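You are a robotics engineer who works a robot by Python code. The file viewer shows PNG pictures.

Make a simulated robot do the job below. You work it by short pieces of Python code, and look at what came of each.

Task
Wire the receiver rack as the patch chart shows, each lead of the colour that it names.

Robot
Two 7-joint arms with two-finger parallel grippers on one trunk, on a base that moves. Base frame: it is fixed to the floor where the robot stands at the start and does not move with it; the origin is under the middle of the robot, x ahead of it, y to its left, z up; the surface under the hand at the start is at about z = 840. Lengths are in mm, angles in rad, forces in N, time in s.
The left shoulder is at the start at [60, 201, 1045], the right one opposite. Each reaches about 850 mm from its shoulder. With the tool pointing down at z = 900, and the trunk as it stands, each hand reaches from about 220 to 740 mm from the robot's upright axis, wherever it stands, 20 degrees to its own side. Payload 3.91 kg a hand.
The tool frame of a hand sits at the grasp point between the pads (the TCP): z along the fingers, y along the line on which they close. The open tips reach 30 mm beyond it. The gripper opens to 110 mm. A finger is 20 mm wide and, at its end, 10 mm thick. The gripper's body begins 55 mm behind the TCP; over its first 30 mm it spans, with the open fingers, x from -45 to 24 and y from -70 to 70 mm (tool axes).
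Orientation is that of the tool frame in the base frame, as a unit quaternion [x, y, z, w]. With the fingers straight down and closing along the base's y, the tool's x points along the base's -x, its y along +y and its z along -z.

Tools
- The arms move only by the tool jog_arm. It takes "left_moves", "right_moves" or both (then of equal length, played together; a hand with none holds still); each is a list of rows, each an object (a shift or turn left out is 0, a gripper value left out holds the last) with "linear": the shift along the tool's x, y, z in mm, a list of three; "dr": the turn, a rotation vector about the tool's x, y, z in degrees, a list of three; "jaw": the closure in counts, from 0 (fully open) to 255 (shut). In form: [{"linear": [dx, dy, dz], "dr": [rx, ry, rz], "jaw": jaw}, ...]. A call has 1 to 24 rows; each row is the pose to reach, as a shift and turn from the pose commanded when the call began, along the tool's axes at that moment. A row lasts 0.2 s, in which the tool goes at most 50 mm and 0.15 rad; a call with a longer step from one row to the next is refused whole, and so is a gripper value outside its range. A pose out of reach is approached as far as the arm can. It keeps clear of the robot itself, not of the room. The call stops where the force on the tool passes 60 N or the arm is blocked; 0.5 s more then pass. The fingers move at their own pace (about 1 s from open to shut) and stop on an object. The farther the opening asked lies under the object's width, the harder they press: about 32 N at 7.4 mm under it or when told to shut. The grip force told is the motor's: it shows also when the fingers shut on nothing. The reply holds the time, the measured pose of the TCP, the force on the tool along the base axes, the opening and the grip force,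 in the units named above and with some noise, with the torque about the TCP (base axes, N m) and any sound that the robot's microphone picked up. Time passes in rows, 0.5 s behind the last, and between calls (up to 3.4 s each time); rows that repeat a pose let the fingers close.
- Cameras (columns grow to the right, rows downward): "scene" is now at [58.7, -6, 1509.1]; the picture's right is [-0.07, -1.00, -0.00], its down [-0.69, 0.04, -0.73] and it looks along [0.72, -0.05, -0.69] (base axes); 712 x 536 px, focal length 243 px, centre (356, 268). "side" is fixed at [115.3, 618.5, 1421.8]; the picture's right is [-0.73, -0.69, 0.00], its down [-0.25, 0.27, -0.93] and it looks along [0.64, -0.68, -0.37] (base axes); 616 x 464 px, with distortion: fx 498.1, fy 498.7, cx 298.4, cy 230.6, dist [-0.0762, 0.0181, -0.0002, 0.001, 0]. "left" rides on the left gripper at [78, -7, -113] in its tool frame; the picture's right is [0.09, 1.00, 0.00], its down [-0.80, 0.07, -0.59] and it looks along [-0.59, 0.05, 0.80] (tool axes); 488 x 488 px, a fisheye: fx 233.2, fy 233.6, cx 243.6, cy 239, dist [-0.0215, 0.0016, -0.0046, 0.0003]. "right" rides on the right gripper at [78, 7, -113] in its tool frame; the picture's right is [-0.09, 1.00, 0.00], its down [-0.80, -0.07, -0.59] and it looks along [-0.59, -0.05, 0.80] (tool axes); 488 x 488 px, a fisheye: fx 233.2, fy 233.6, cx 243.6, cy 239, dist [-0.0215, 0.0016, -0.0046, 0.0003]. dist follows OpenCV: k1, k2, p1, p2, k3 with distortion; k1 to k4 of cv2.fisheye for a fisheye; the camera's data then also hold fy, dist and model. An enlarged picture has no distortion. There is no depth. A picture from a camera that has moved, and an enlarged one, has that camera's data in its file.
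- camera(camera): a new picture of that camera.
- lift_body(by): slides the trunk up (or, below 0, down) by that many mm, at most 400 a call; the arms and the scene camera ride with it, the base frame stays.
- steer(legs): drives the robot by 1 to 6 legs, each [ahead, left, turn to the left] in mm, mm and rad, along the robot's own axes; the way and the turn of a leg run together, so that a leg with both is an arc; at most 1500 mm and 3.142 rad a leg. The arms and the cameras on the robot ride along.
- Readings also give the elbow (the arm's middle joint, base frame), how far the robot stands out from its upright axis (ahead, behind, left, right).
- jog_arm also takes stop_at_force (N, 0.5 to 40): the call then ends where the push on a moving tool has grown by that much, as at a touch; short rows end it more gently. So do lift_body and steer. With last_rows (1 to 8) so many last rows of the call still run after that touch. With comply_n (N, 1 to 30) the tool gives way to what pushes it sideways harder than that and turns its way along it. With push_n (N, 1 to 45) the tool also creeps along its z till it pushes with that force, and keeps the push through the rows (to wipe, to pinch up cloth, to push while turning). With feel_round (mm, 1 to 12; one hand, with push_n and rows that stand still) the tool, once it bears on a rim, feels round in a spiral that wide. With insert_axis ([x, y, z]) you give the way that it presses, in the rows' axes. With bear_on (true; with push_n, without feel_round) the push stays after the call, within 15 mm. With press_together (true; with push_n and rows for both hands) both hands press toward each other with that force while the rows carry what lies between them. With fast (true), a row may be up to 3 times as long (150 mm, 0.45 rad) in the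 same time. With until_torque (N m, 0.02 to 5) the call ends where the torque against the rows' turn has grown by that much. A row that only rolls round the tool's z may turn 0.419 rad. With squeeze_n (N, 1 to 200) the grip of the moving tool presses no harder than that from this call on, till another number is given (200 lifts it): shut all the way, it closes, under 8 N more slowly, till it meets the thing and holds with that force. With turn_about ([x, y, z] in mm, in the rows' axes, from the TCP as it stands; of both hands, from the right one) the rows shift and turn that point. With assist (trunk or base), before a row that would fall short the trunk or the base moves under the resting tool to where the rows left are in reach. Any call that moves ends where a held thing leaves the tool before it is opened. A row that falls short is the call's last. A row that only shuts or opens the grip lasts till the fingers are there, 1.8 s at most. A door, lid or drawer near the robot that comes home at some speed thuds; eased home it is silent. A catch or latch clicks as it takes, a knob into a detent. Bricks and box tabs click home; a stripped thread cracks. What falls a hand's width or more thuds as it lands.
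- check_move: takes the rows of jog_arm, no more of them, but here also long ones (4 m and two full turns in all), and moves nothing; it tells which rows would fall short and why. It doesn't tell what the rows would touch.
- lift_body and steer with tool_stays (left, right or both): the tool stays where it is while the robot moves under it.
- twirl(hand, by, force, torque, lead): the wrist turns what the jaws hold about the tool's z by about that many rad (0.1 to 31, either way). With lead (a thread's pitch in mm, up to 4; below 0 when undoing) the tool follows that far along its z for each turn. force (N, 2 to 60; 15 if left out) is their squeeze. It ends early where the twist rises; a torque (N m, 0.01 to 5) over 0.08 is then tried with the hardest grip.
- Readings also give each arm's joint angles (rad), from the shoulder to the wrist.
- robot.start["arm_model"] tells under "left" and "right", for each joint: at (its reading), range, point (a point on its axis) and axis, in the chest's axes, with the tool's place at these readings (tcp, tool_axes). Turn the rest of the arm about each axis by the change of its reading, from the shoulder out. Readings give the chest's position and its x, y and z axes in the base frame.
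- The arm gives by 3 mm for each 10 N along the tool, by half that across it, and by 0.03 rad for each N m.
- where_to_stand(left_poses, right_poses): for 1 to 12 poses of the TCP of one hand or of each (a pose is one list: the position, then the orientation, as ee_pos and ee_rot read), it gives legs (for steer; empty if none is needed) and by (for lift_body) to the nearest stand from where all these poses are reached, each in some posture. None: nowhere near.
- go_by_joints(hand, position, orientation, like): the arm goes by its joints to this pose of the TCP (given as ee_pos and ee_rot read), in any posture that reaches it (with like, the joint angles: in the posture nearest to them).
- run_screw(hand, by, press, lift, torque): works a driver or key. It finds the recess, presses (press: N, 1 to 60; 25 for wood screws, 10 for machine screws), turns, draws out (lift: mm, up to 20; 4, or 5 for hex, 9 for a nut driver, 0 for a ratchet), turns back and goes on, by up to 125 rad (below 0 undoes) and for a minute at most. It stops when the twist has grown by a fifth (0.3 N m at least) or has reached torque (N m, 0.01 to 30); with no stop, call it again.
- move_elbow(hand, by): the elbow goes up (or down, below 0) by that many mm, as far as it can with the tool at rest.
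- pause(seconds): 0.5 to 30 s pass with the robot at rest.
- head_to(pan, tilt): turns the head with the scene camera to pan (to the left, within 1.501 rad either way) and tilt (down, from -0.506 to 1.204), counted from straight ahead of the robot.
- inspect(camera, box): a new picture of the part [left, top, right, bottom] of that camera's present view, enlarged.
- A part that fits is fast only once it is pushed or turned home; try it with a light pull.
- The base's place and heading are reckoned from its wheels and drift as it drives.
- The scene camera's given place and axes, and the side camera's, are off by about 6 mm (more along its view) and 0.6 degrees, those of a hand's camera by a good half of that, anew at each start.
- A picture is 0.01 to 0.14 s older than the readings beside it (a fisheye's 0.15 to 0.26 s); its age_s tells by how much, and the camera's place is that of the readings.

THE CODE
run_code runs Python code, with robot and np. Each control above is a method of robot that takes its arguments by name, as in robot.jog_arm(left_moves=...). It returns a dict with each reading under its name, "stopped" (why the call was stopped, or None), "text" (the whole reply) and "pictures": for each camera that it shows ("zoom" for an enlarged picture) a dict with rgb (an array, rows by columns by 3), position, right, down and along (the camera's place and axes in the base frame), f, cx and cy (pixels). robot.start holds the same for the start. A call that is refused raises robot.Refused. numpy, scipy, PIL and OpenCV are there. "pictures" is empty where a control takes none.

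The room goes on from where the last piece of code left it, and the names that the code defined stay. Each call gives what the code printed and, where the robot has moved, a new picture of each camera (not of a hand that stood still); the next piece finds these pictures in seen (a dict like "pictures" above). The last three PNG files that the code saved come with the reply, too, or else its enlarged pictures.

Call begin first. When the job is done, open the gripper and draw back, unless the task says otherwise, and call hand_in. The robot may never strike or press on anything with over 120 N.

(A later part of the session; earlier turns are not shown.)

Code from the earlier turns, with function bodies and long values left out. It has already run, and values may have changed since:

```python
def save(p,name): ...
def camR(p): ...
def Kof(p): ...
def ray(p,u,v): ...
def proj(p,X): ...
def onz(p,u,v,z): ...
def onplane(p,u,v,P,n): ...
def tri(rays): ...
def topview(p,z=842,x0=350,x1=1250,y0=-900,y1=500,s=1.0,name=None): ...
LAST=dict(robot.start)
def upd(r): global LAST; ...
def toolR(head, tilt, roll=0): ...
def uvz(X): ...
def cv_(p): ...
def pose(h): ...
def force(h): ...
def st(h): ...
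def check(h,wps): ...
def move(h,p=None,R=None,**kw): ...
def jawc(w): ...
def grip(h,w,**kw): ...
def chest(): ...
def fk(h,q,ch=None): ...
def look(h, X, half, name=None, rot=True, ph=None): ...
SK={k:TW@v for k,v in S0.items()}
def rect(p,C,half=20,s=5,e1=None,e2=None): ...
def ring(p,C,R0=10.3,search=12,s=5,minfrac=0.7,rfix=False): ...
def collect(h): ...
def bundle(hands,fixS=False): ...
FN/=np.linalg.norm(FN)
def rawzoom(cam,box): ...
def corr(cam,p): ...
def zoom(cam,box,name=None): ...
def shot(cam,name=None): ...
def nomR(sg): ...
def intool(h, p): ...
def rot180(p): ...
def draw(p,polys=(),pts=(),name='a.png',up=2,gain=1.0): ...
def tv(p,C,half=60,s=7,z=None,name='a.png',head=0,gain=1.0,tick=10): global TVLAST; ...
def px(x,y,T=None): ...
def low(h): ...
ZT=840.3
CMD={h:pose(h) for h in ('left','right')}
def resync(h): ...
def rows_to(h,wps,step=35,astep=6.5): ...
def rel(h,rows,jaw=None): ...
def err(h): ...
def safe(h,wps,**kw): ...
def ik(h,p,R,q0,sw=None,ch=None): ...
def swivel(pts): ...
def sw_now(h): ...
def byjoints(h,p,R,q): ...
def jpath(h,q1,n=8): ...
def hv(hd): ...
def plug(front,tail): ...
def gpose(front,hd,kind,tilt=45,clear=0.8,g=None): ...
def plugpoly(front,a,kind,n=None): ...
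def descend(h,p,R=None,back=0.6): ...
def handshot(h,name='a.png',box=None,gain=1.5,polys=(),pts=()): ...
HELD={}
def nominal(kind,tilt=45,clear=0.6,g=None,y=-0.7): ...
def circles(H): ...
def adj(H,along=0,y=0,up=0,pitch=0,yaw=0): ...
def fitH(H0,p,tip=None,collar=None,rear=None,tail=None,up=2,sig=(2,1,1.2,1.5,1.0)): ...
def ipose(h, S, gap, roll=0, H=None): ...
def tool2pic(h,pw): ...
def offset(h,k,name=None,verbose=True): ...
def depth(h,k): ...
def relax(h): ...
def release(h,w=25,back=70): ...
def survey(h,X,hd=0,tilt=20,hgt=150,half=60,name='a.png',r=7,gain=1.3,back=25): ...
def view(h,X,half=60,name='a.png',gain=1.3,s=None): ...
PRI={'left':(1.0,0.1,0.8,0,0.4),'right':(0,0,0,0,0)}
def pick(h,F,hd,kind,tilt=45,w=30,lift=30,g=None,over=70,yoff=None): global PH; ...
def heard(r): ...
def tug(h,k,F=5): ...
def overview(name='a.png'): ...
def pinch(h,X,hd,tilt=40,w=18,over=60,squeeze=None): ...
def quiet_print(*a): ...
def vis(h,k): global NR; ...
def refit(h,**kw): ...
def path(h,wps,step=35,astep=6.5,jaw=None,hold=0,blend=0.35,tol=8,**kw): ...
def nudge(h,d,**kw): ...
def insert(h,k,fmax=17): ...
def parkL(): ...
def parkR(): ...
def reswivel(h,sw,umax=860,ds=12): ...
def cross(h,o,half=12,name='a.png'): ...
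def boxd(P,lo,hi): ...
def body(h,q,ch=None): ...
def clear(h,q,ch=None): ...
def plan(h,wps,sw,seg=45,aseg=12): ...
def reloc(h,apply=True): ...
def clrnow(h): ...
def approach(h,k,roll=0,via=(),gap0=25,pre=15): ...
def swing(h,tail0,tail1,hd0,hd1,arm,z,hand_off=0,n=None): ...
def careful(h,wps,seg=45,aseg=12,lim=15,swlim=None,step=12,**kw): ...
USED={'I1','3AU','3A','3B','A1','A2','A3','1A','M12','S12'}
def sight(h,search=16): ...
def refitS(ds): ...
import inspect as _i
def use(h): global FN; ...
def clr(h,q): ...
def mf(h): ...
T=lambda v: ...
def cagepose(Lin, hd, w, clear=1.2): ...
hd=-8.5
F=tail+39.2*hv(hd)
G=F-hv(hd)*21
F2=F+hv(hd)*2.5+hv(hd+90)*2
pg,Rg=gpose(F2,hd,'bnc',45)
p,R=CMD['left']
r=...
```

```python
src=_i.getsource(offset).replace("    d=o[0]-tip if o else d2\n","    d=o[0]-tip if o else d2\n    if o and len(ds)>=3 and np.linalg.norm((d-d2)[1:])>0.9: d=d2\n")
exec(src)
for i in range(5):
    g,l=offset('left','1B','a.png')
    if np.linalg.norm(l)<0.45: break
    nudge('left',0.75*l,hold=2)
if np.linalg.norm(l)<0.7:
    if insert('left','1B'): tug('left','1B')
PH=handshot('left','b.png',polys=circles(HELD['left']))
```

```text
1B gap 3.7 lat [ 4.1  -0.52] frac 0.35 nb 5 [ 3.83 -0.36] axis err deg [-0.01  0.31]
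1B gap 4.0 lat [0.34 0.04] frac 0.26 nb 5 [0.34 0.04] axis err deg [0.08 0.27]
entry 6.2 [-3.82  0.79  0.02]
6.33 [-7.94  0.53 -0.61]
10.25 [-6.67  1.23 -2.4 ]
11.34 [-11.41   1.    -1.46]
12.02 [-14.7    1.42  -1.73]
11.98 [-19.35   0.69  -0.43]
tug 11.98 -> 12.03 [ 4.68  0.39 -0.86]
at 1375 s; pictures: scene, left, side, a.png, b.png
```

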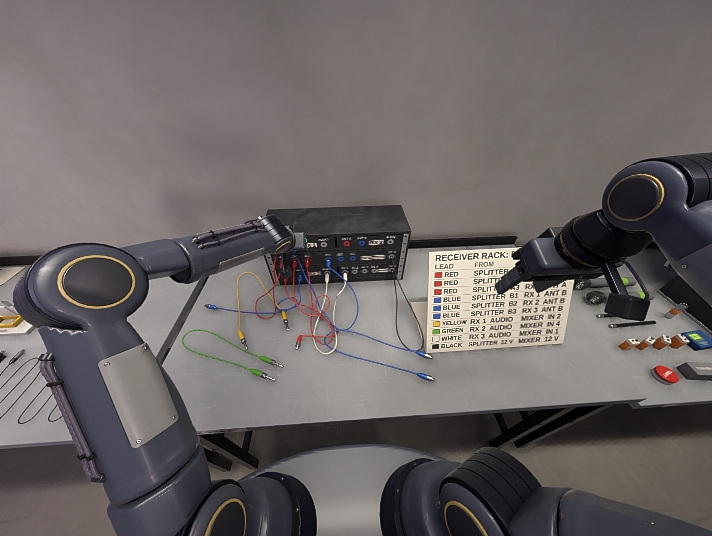

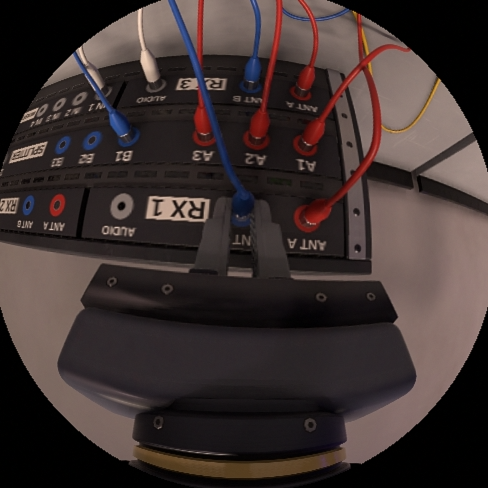

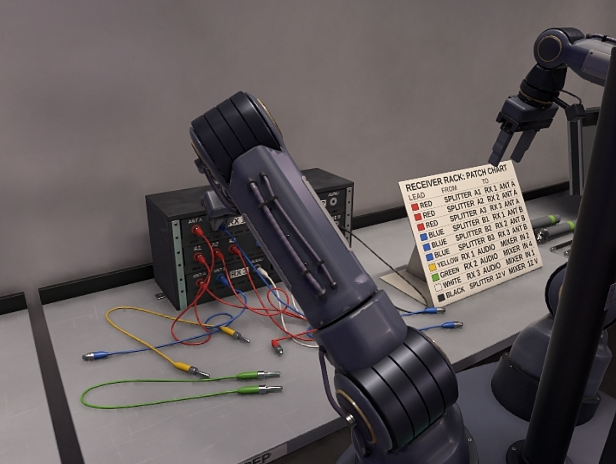

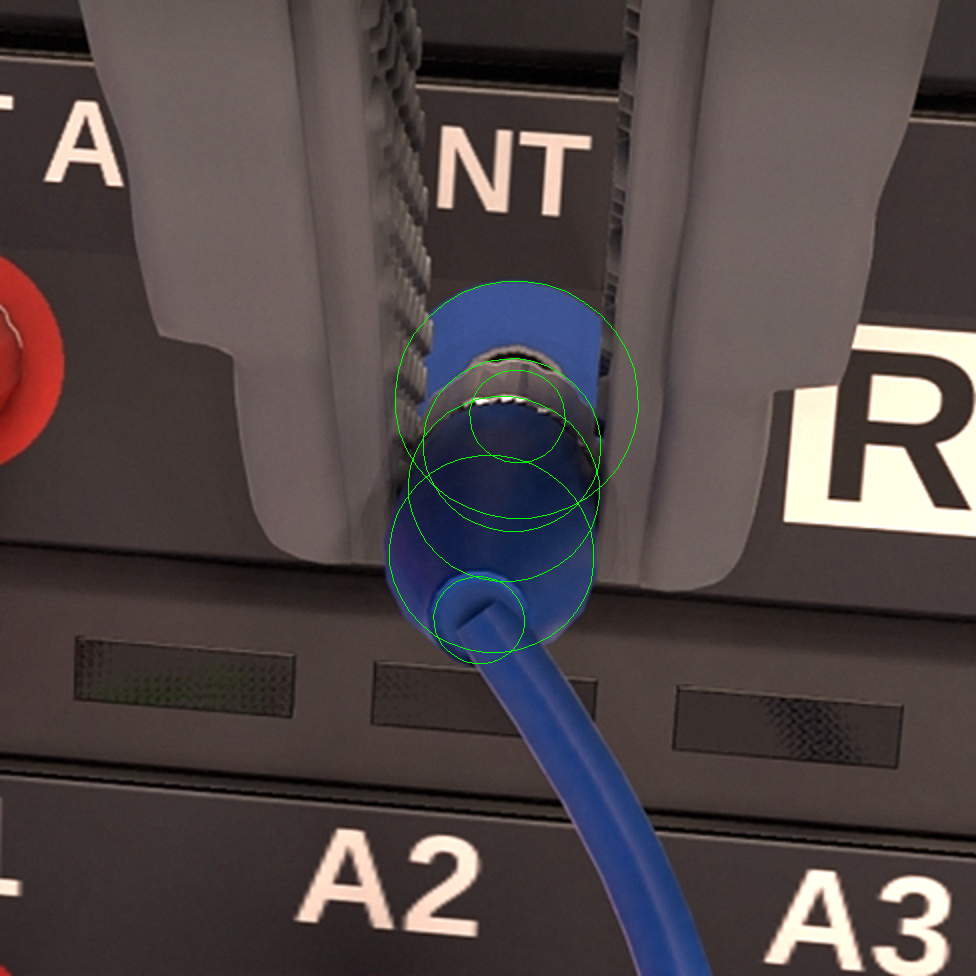

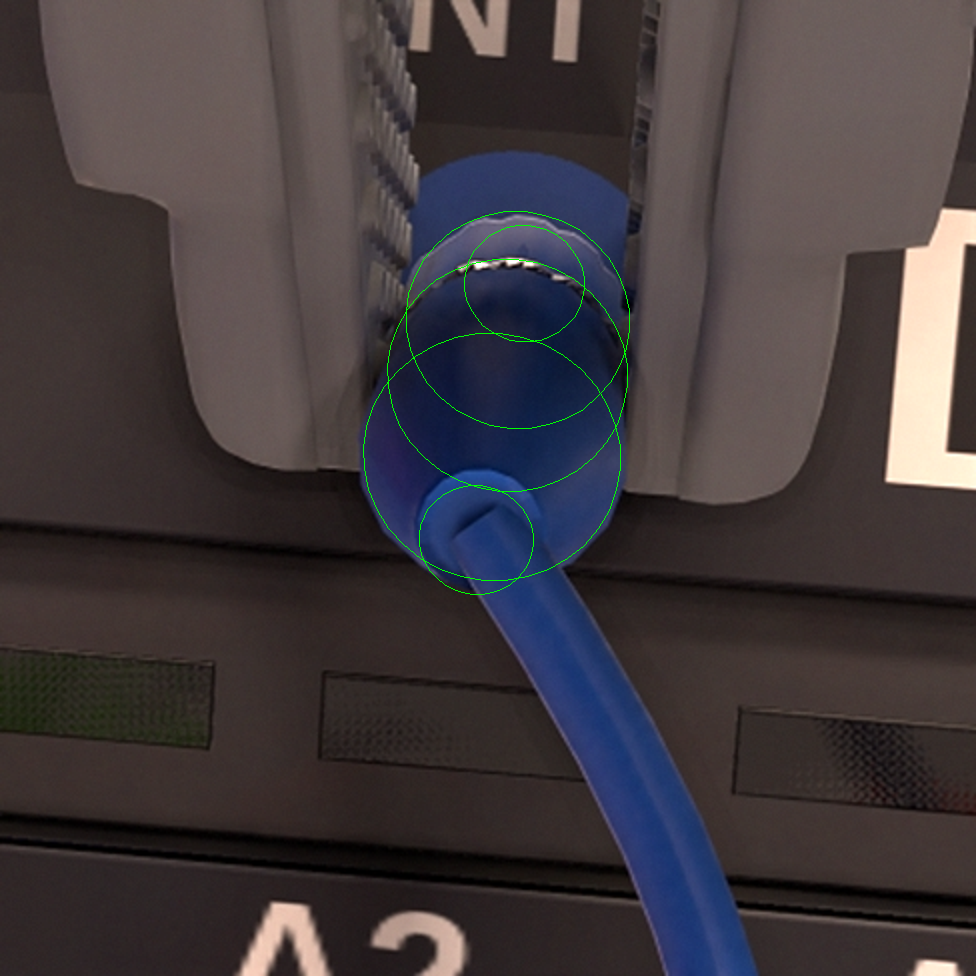

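```python
def pushhome(h,k,fmax=17):
    f=mf(h); print('start',vis(h,k),f)
    for i in range(14):
        lat=f-FN*(f@FN); lat=np.clip(lat*0.12,-0.5,0.5)
        nudge(h,FN*(1.8 if -f@FN<8 else 1.2)+lat,step=1.0); d=vis(h,k); f=mf(h); print(d,f)
        if -f@FN>fmax: break
relax('left'); grip('left',22); resync('left')
nudge('left',-FN*8,step=2,hold=2); grip('left',0); print(LAST['left_grip_width'])
HELD['left']=adj(HELD['left'],8,0,0,0,0)
PH=handshot('left','a.png',polys=circles(HELD['left']))
pushhome('left','1B')
PH=handshot('left','b.png',polys=circles(HELD['left']))
```

```text
13.1
start 12.16 [-0.72  1.28 -0.1 ]
12.23 [-5.96  0.24  1.77]
12.18 [-7.71  1.15 -0.18]
12.32 [-11.98   1.29   0.12]
>> heard: snap
14.8 [-9.35  1.61  0.49]
15.46 [-10.46   0.27   0.53]
16.14 [-9.92  1.37  0.29]
16.08 [-14.52   1.07   0.27]
16.24 [-16.91   1.15   1.04]
16.19 [-18.84   1.74   0.04]
at 1394 s; pictures: scene, left, side, a.png, b.png
```

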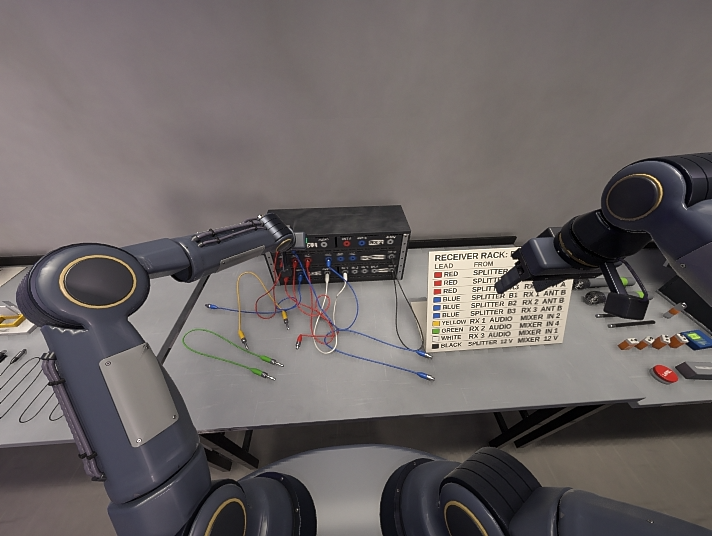

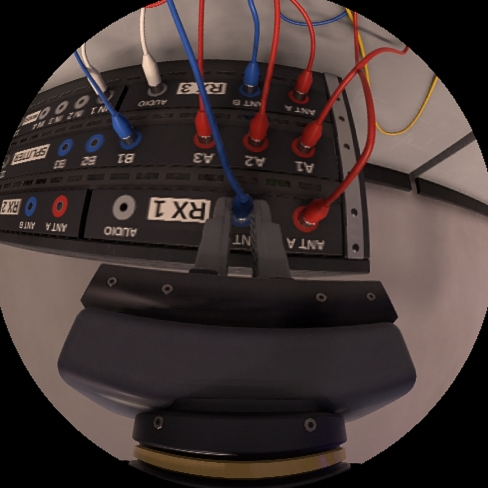

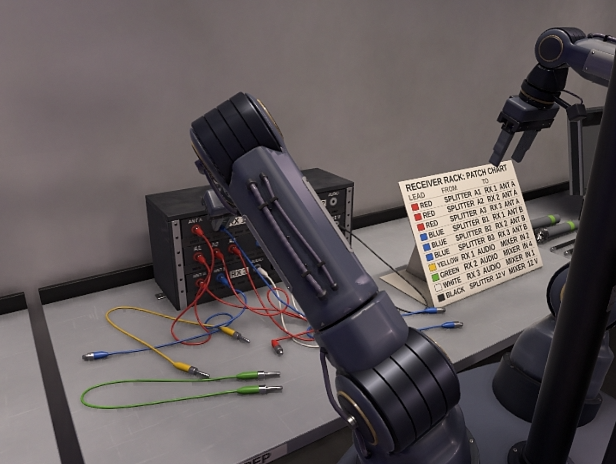

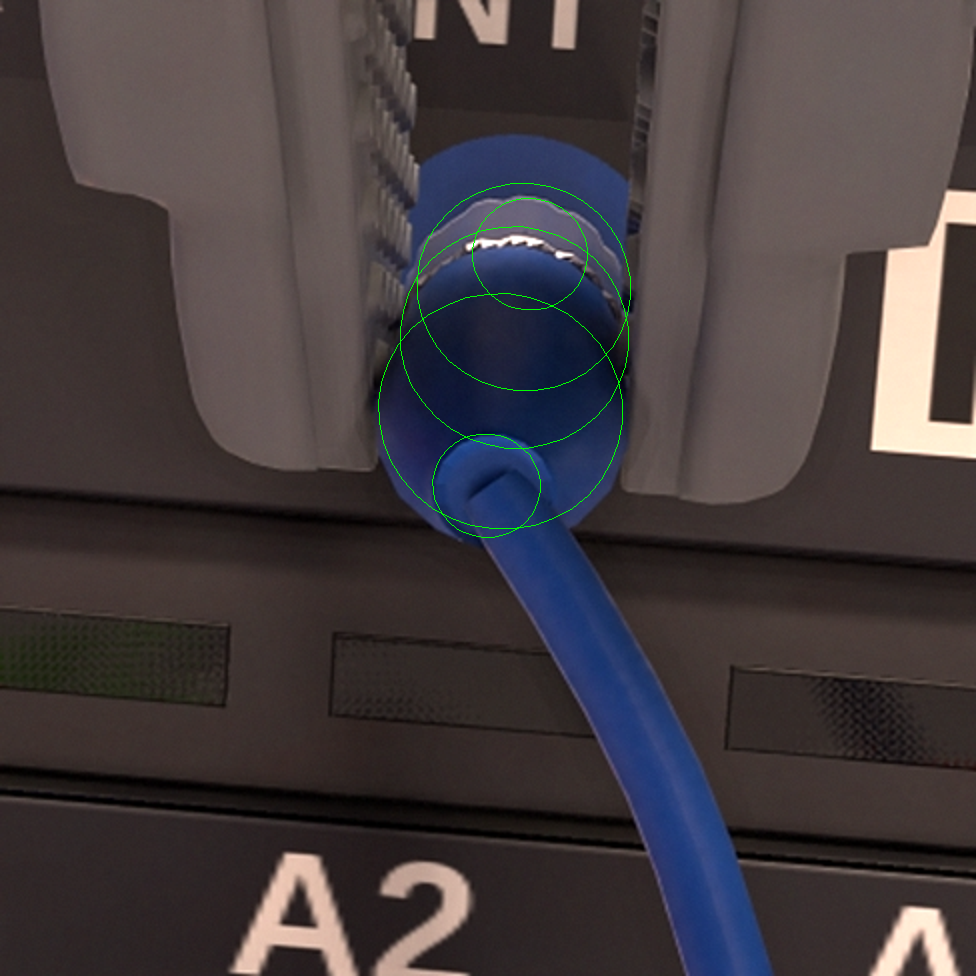

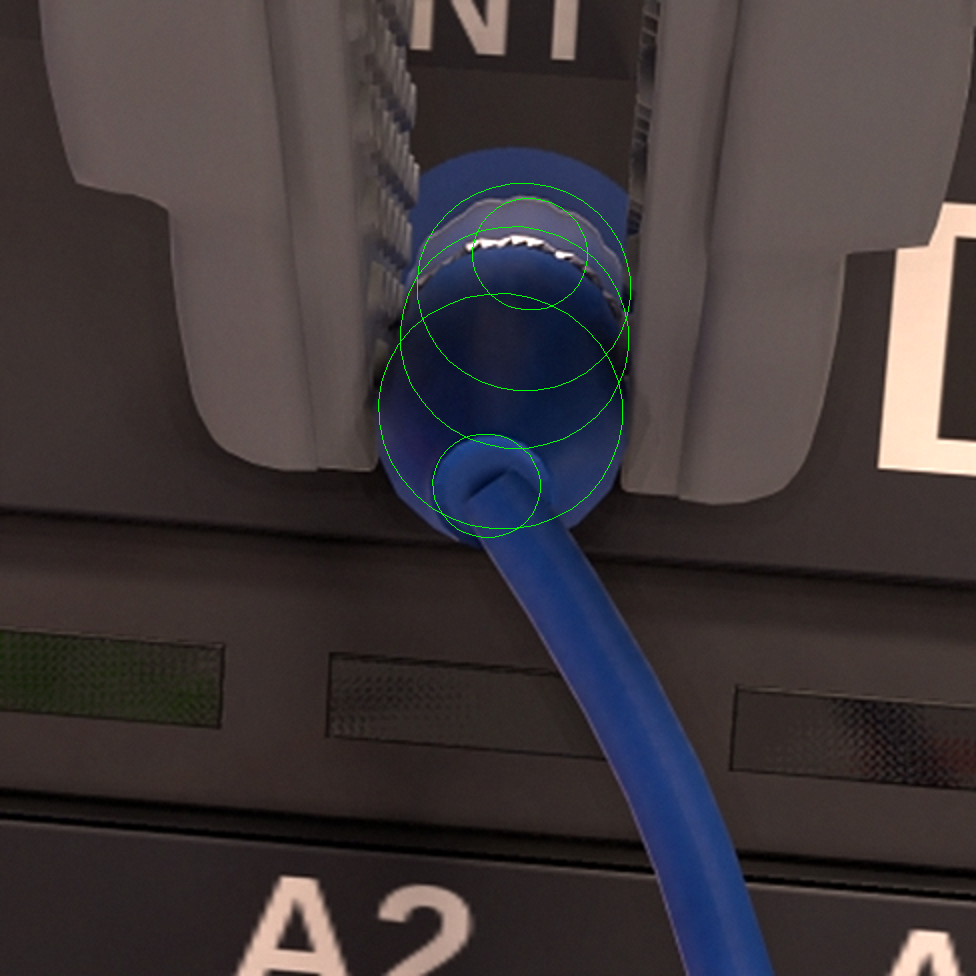

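```python
tug('left','1B'); release('left'); USED.add('1B')
def regrab(h,k,kind,along=2,w=26,roll=0):
    H=adj(adj(nominal(kind,45,y=-0.7 if h=='left' else 0),*PRI[h]),along,0,0,0,0); HELD[h]=H
    p,R=ipose(h,SK[k],-(13.7 if kind=='bnc' else 31.5),roll,H); return p,R
p,R=regrab('left','B1','bnc',along=3)
ok=careful('left',[(np.array([800,180,1090.]),toolR(0,45)),(p-R[:,2]*90,R),(p-R[:,2]*35,R)],step=12,stop_at_force=4)
nudge('left',[0,0,0.1],hold=3)
PH=handshot('left','b.png',polys=circles(HELD['left']))
```

```text
tug 16.18 -> 16.24 [ 5.27 -3.28 -0.2 ]
left p=[ 848.12  129.07 1008.3 ] z=[ 0.71 -0.   -0.71] y=[0. 1. 0.] F=[0.29 0.07 0.4 ] w=25.0 gf=0.1 q=[-0.26  0.77  0.23  1.53 -1.44  0.66  1.35] el=[ 499.37  318.44 1299.2 ] stop=None 28 chart 199(6) rack 73(5)
at 1417 s; pictures: scene, left, side, b.png
```

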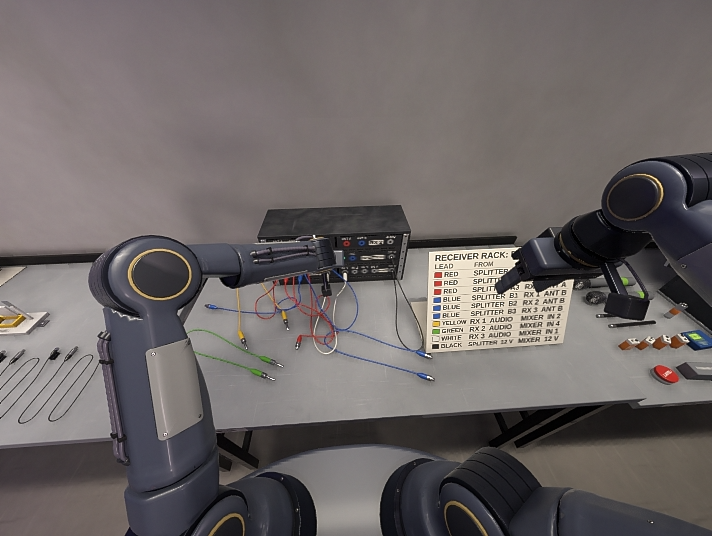

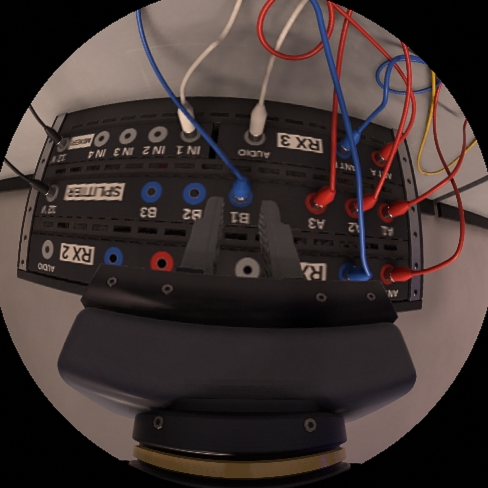

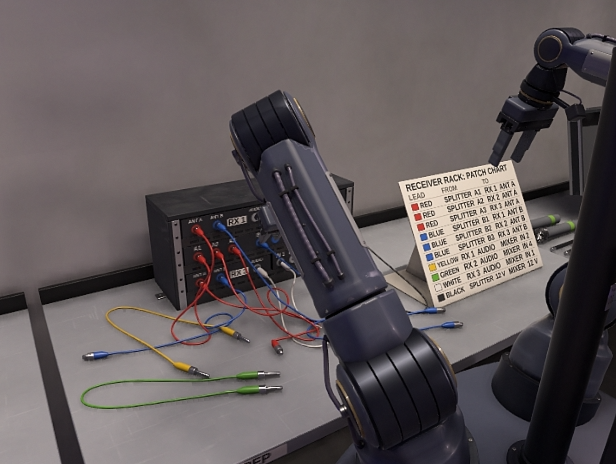

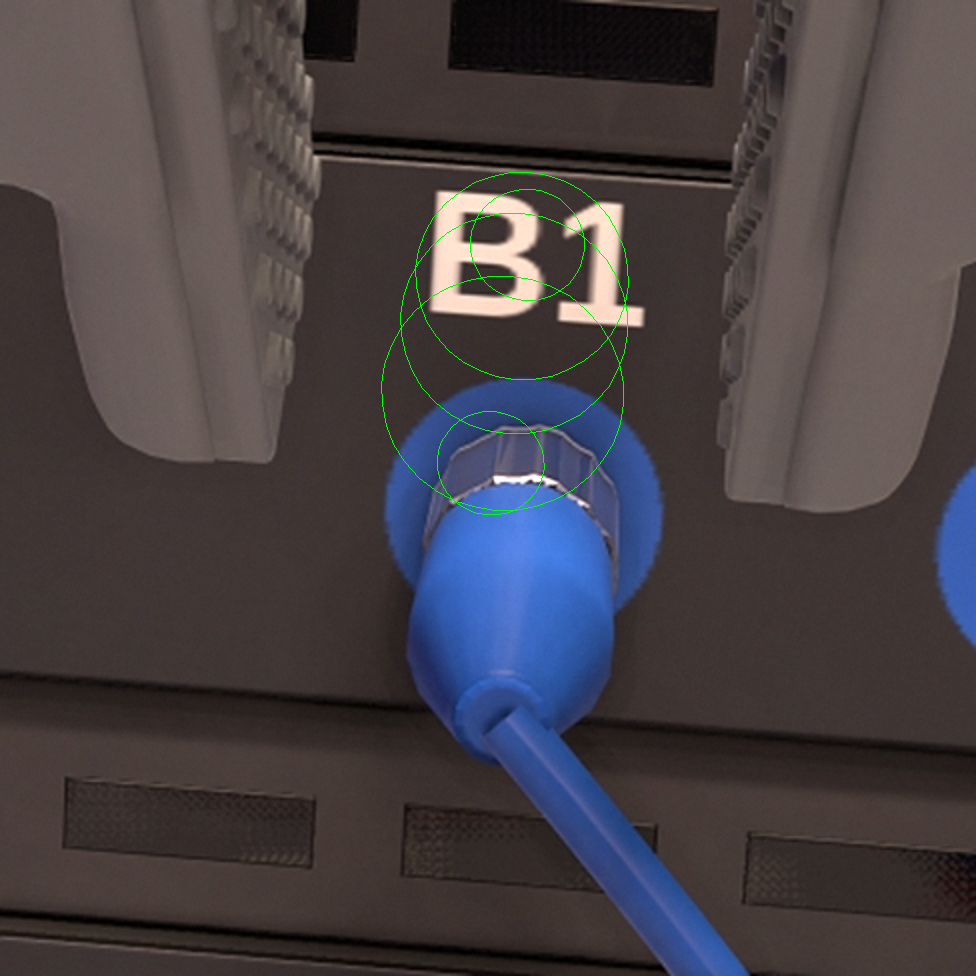

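```python
r=move('left',p,R,step=4,stop_at_force=3,hold=2)
grip('left',0); print(LAST['left_grip_width'])
pushhome('left','B1')
PH=handshot('left','b.png',polys=circles(HELD['left']))
release('left')
r=safe('left',[(np.array([740,150,1080.]),toolR(0,30))],step=15,astep=4)
parkL(); overview()
```

```text
12.6
start 11.56 [ 0.17 -2.57  0.02]
11.58 [-4.78 -0.7   0.3 ]
11.61 [-9.46  0.19  0.66]
11.7 [-9.49  0.13  0.47]
11.58 [-13.96   0.27   2.18]
11.62 [-15.82   0.57   1.74]
11.82 [-17.96   0.92   0.58]
at 1441 s; pictures: scene, left, side, b.png, a.png
```

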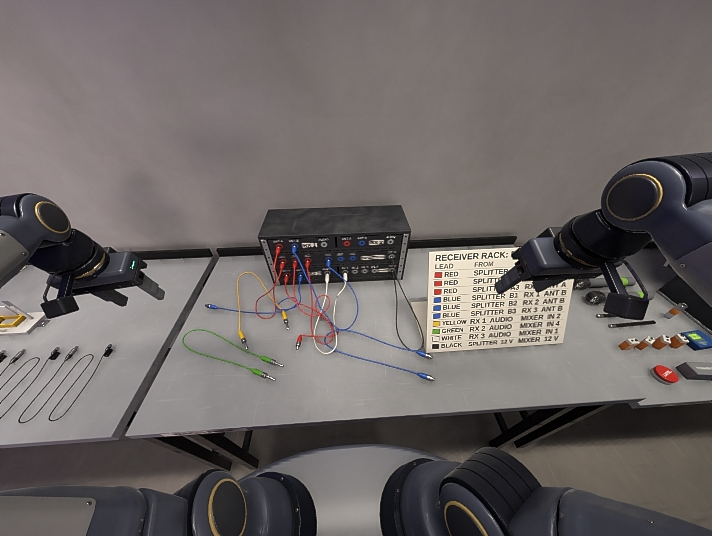

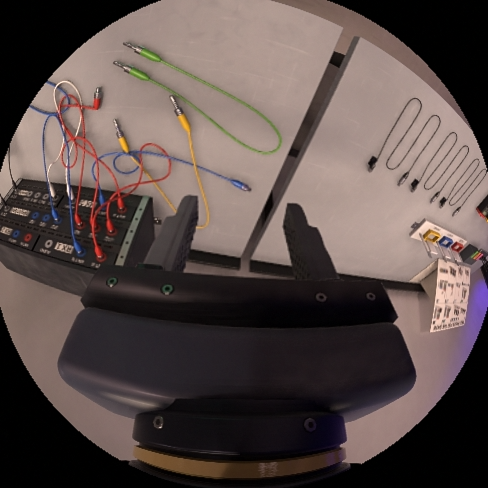

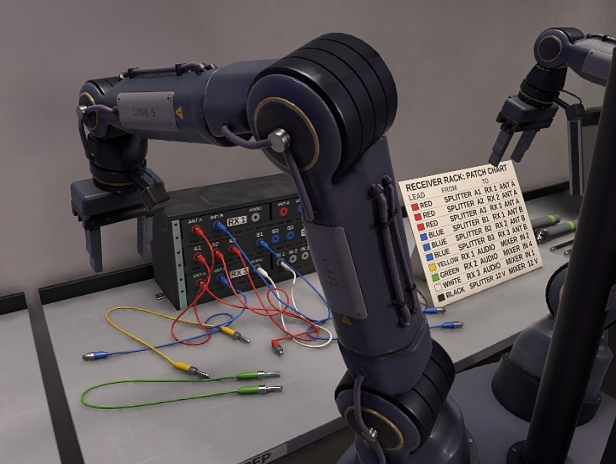

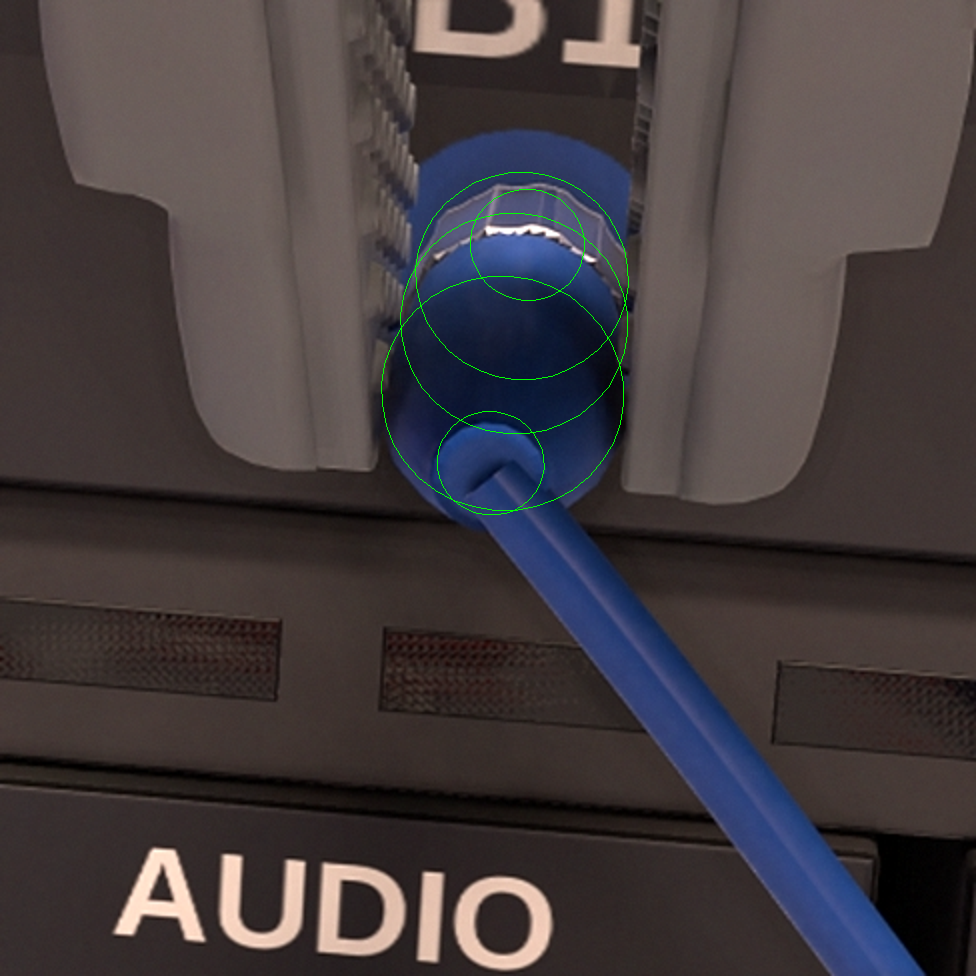

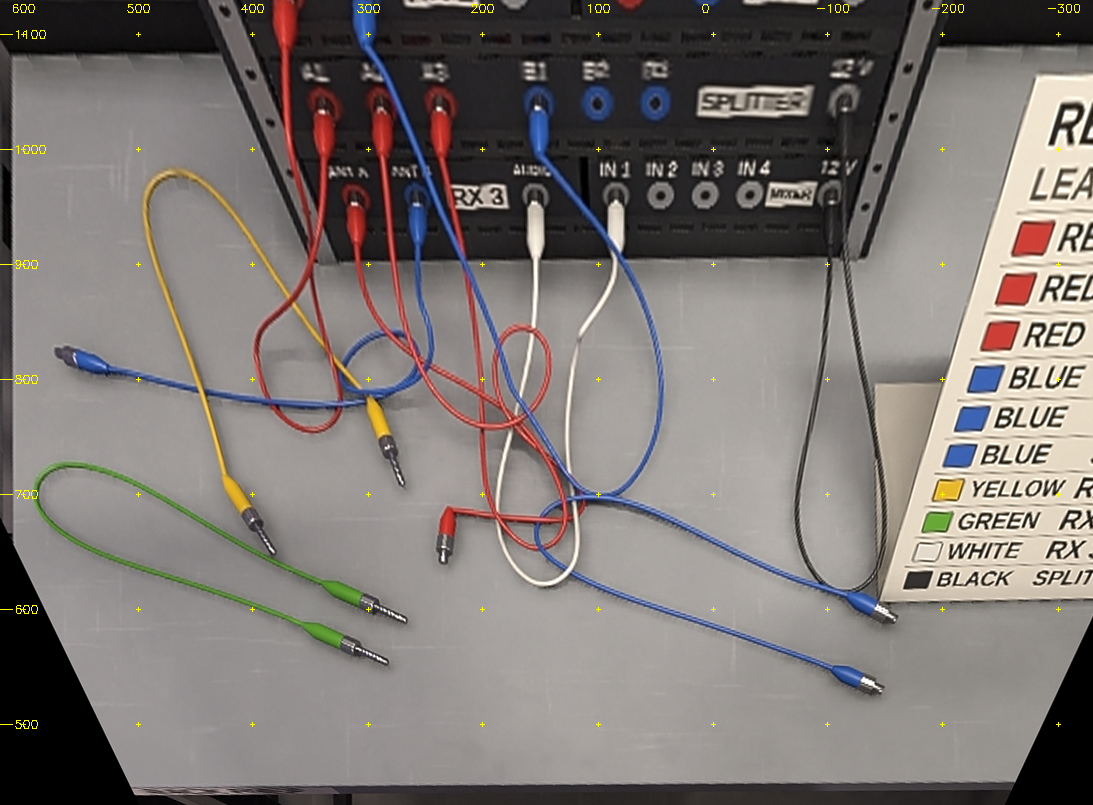

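```python
r=safe('left',[(np.array([700,400,1040.]),toolR(0,20)),(np.array([720,345,985.]),toolR(0,20))],step=20,astep=4,jaw=jawc(90),hold=3,stop_at_force=4)
print(st('left'),sw_now('left'),clrnow('left'))
view('left',np.array([790,320,845.]),95)
draw(look('side',np.array([790,320,860.]),90),[],gain=1.3,name='b.png',up=2)
```

```text
left p=[720.57 345.29 984.  ] z=[ 0.35 -0.   -0.94] y=[-0.  1. -0.] F=[ 0.02 -0.92 -0.4 ] w=89.9 gf=0.1 q=[ 0.19  0.37  0.21  1.82 -0.65  0.68  0.38] el=[ 391.83  419.98 1338.9 ] stop=None 25.67574495422665 chart 414(5) rack 171(5)
at 1453 s; pictures: scene, left, side, a.png, b.png
```

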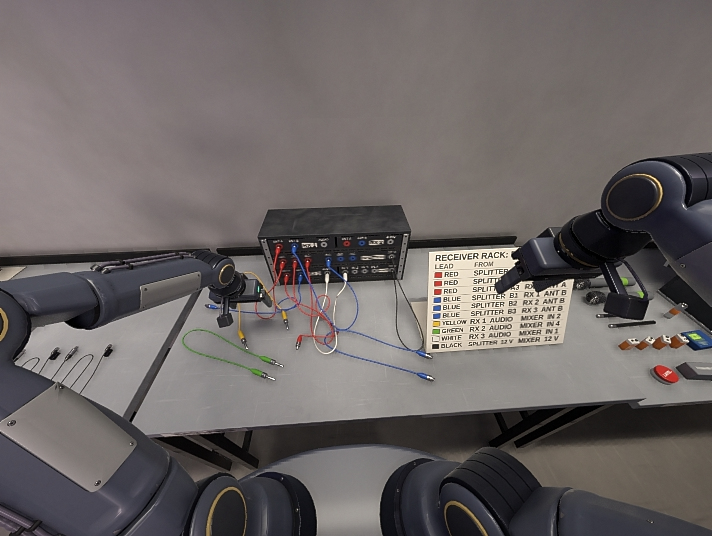

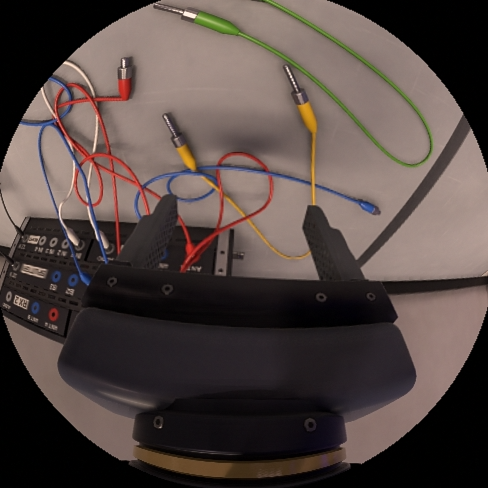

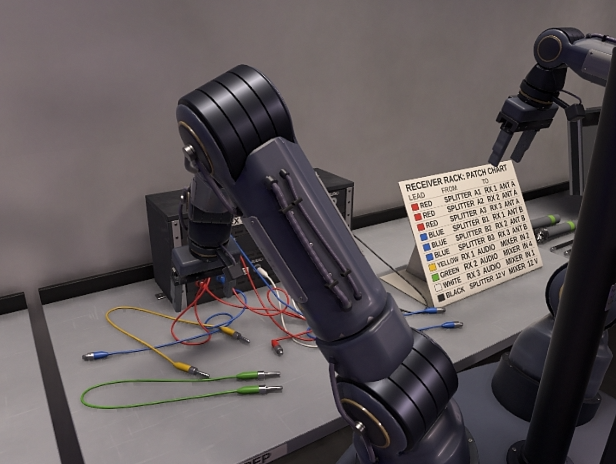

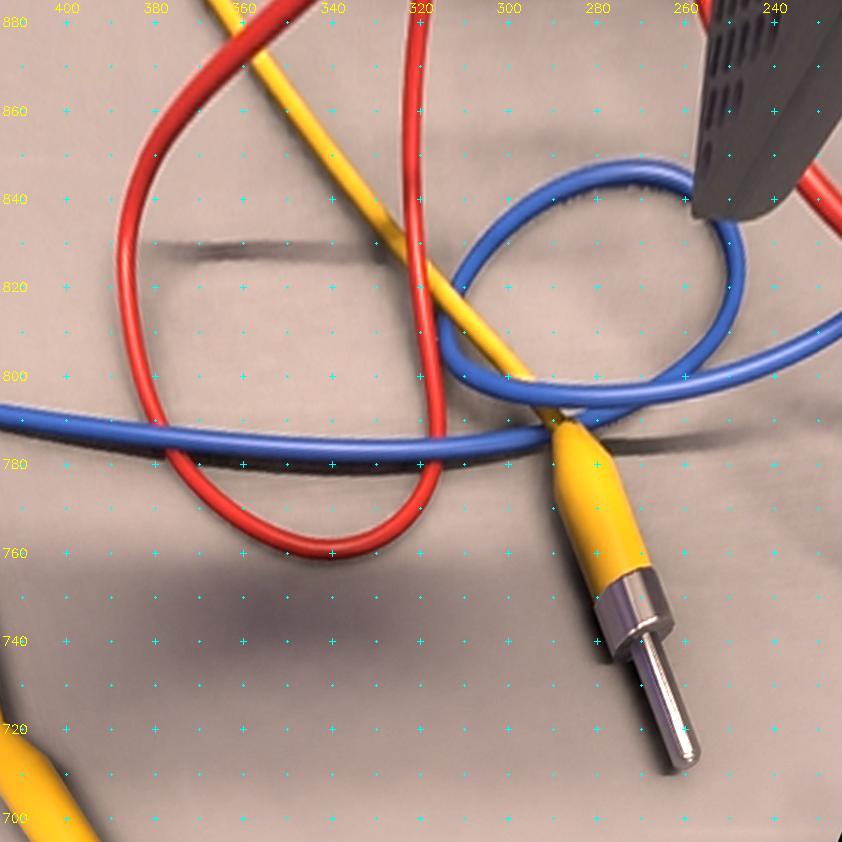

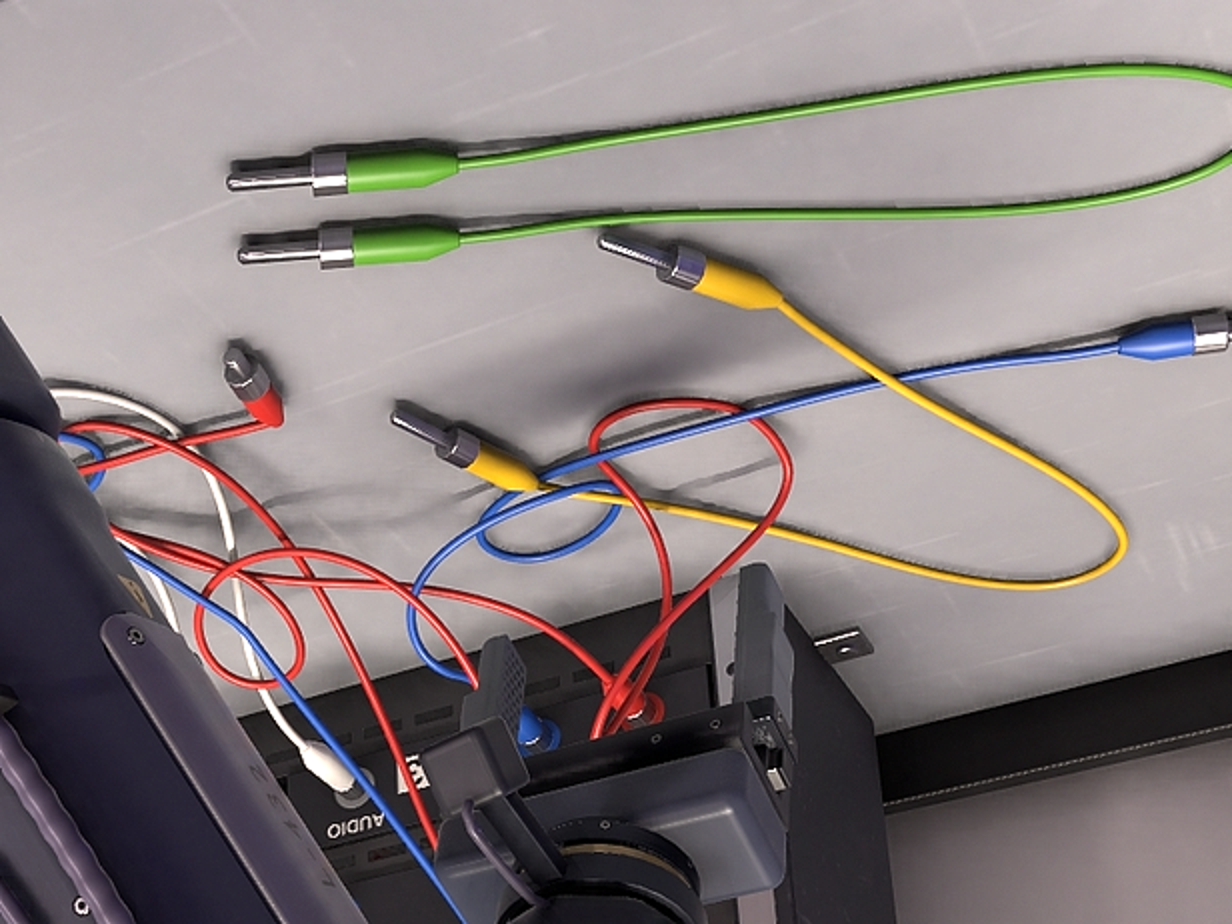

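```python
W=[(np.array([740,450,1020.]),toolR(-20,15)),(np.array([880,500,1010.]),toolR(-70,10)),(np.array([975,485,975.]),toolR(-90,5))]
plan('left',W,30,seg=80,aseg=25); print(check('left',W)[:200])
ok=careful('left',W,step=20,lim=25)
view('left',np.array([960,460,842.5]),70)
```

```text
[ 730.1   397.55 1002.33] [ 0.44  0.39  0.38  1.66 -0.53  0.84 -0.04] 0 chart 464(5) rack 163(5)
[ 740.  450. 1020.] [ 0.5   0.43  0.35  1.46 -0.4   1.01 -0.43] 0 chart 517(5) rack 171(5)
[ 786.67  466.67 1016.67] [ 0.43  0.6   0.27  1.16 -0.35  1.17 -0.8 ] 0 chart 534(0) rack 146(5)
[ 833.33  483.33 1013.33] [ 0.36  0.82  0.22  0.76 -0.32  1.41 -1.16] 0 chart 534(0) rack 131(5)
[ 880.  500. 1010.] [ 0.28  1.18  0.17  0.05 -0.34  1.77 -1.56] 12 chart 517(1) rack 129(5)
[927.5 492.5 992.5] [ 0.25  1.23  0.17  0.05 -0.38  1.69 -1.7 ] 46 chart 500(1) rack 105(5)
[975. 485. 975.] [ 0.22  1.28  0.17  0.05 -0.43  1.6  -1.84] 80 chart 484(1) rack 85(5)
left hand would fall short: row 4, 5 (row 4: joint 4 at its end (1 is at the shoulder); short by 9.0 mm and 0.035 rad; no clear posture reaches the last pose from here; it does with the base 200.0 mm 
NOT MOVED left hand would fall short: row 4, 5 (row 4: joint 4 at its end (1 is at the shoulder); short by 9.0 mm and 0.035 rad; no clear posture reaches the last pose from here; it does with the base 200.0 mm ahead and 0.0 to the left; with assist the robot looks for a place from which the rows are in reach)
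at 1453 s; pictures: scene, side, a.png
```

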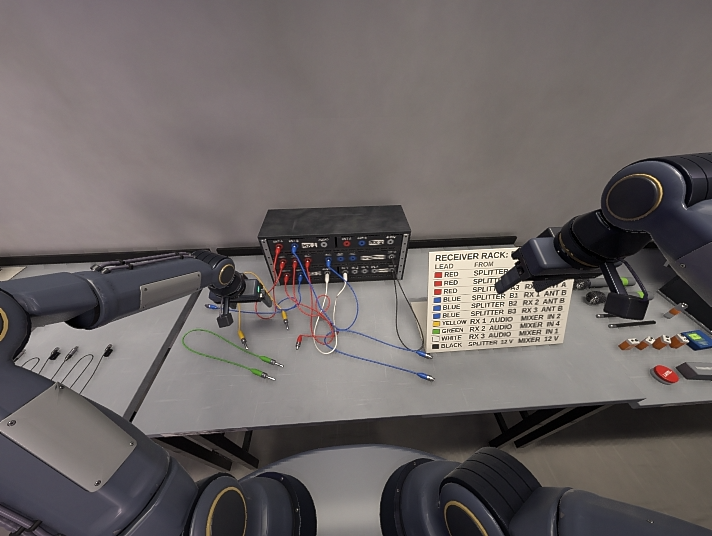

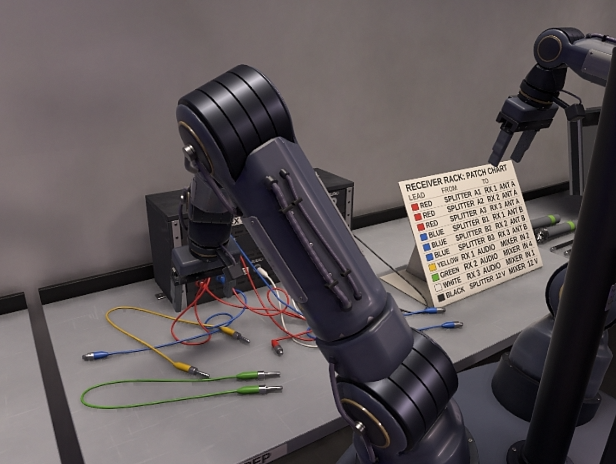

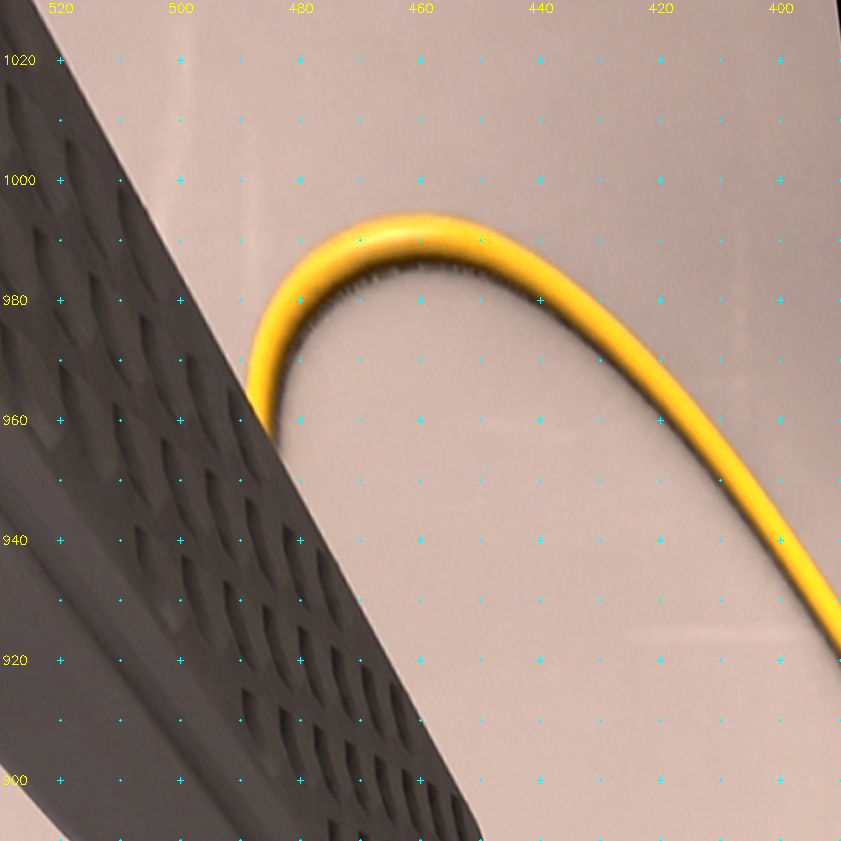

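```python
W=[(np.array([740,450,1000.]),toolR(0,30)),(np.array([900,490,945.]),toolR(0,45))]
pq,Rq=gpose([955,487,0],5,'cable',45,clear=0.5); print(check('left',W+[(pq,Rq)])[:200]); plan('left',W+[(pq,Rq)],30,seg=80,aseg=25)
ok=careful('left',W,step=20,lim=25)
nudge('left',[0,0,0.1],hold=3)
view('left',np.array([945,480,842.5]),60)
```

```text
every row is in reach
[730.1  397.55 992.33] [ 0.49  0.36  0.43  1.79 -0.71  0.64  0.29] 0 chart 465(5) rack 165(5)
[ 740.  450. 1000.] [ 0.65  0.35  0.47  1.74 -0.62  0.55  0.08] 0 chart 517(5) rack 169(5)
[793.33 463.33 981.67] [ 0.58  0.49  0.37  1.61 -0.64  0.45  0.07] 0 chart 531(5) rack 130(5)
[846.67 476.67 963.33] [ 0.53  0.63  0.31  1.45 -0.61  0.36  0.01] 0 chart 534(0) rack 99(5)
[900. 490. 945.] [ 0.5   0.78  0.27  1.26 -0.5   0.3  -0.13] 0 chart 534(0) rack 83(5)
[920.46 487.88 907.04] [ 0.47  0.9   0.25  1.18 -0.67  0.26  0.06] 0 chart 534(0) rack 73(5)
[940.91 485.77 869.08] [ 0.45  1.02  0.23  1.08 -0.82  0.24  0.23] 0 chart 534(0) rack 68(5)
left p=[900.26 491.54 946.3 ] z=[ 0.71  0.   -0.71] y=[0. 1. 0.] F=[ 1.14 -0.85 -0.2 ] w=89.9 gf=0.0 q=[ 0.5   0.77  0.27  1.27 -0.5   0.29 -0.13] el=[ 478.37  481.61 1235.8 ] stop=None 30 chart 534(0) rack 86(5)
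at 1460 s; pictures: scene, left, side, a.png
```

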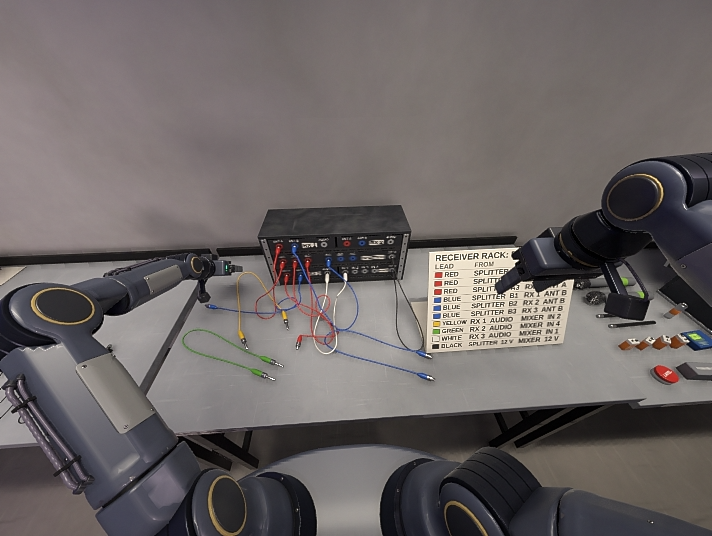

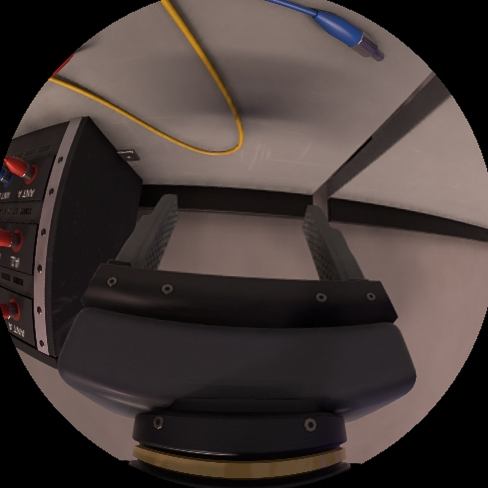

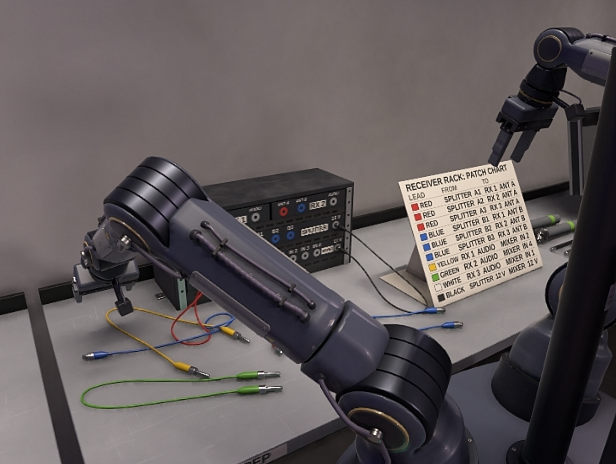

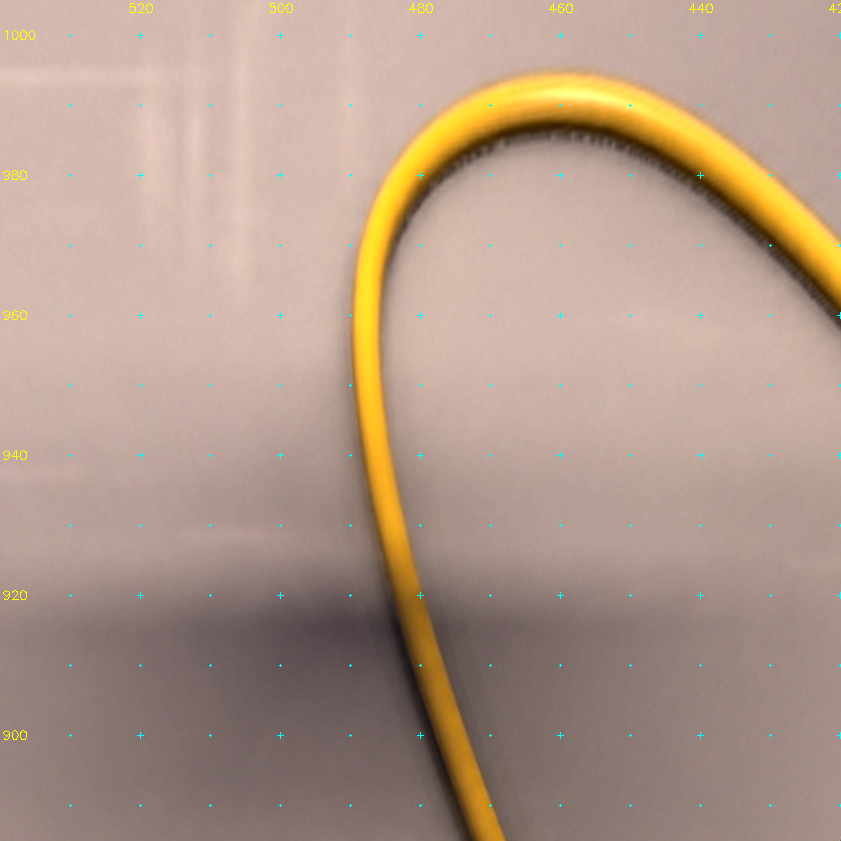

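```python
ok=pinch('left',[973,486],-15,tilt=45,w=18,over=50)
if ok and 1.5<LAST['left_grip_width']<6:
    nudge('left',[0,0,8],step=4)
    W=[(np.array([935,555,890.]),toolR(-10,45)),(np.array([890,605,950.]),toolR(-5,45))]
    r=safe('left',W,step=8,astep=2,stop_at_force=2.5,hold=2)
print(st('left'),sw_now('left'),clrnow('left'))
draw(look('scene',np.array([810,370,860.]),150),[],gain=1.1,name='b.png',up=1)
```

```text
STOPPED stopped in row 10 (left hand): the force on the tool changed by as much as 
touch 840.3
width 2.8
left p=[889.34 605.29 949.4 ] z=[ 0.7  -0.06 -0.71] y=[0.09 1.   0.  ] F=[ 0.36 -0.63 -0.2 ] w=2.8 gf=32.0 q=[ 0.84  0.92  0.66  0.97 -0.45  0.58 -0.58] el=[ 451.95  547.27 1176.7 ] stop=None 47.23341050570713 chart 534(0) rack 199(5)
at 1476 s; pictures: scene, left, side, b.png
```

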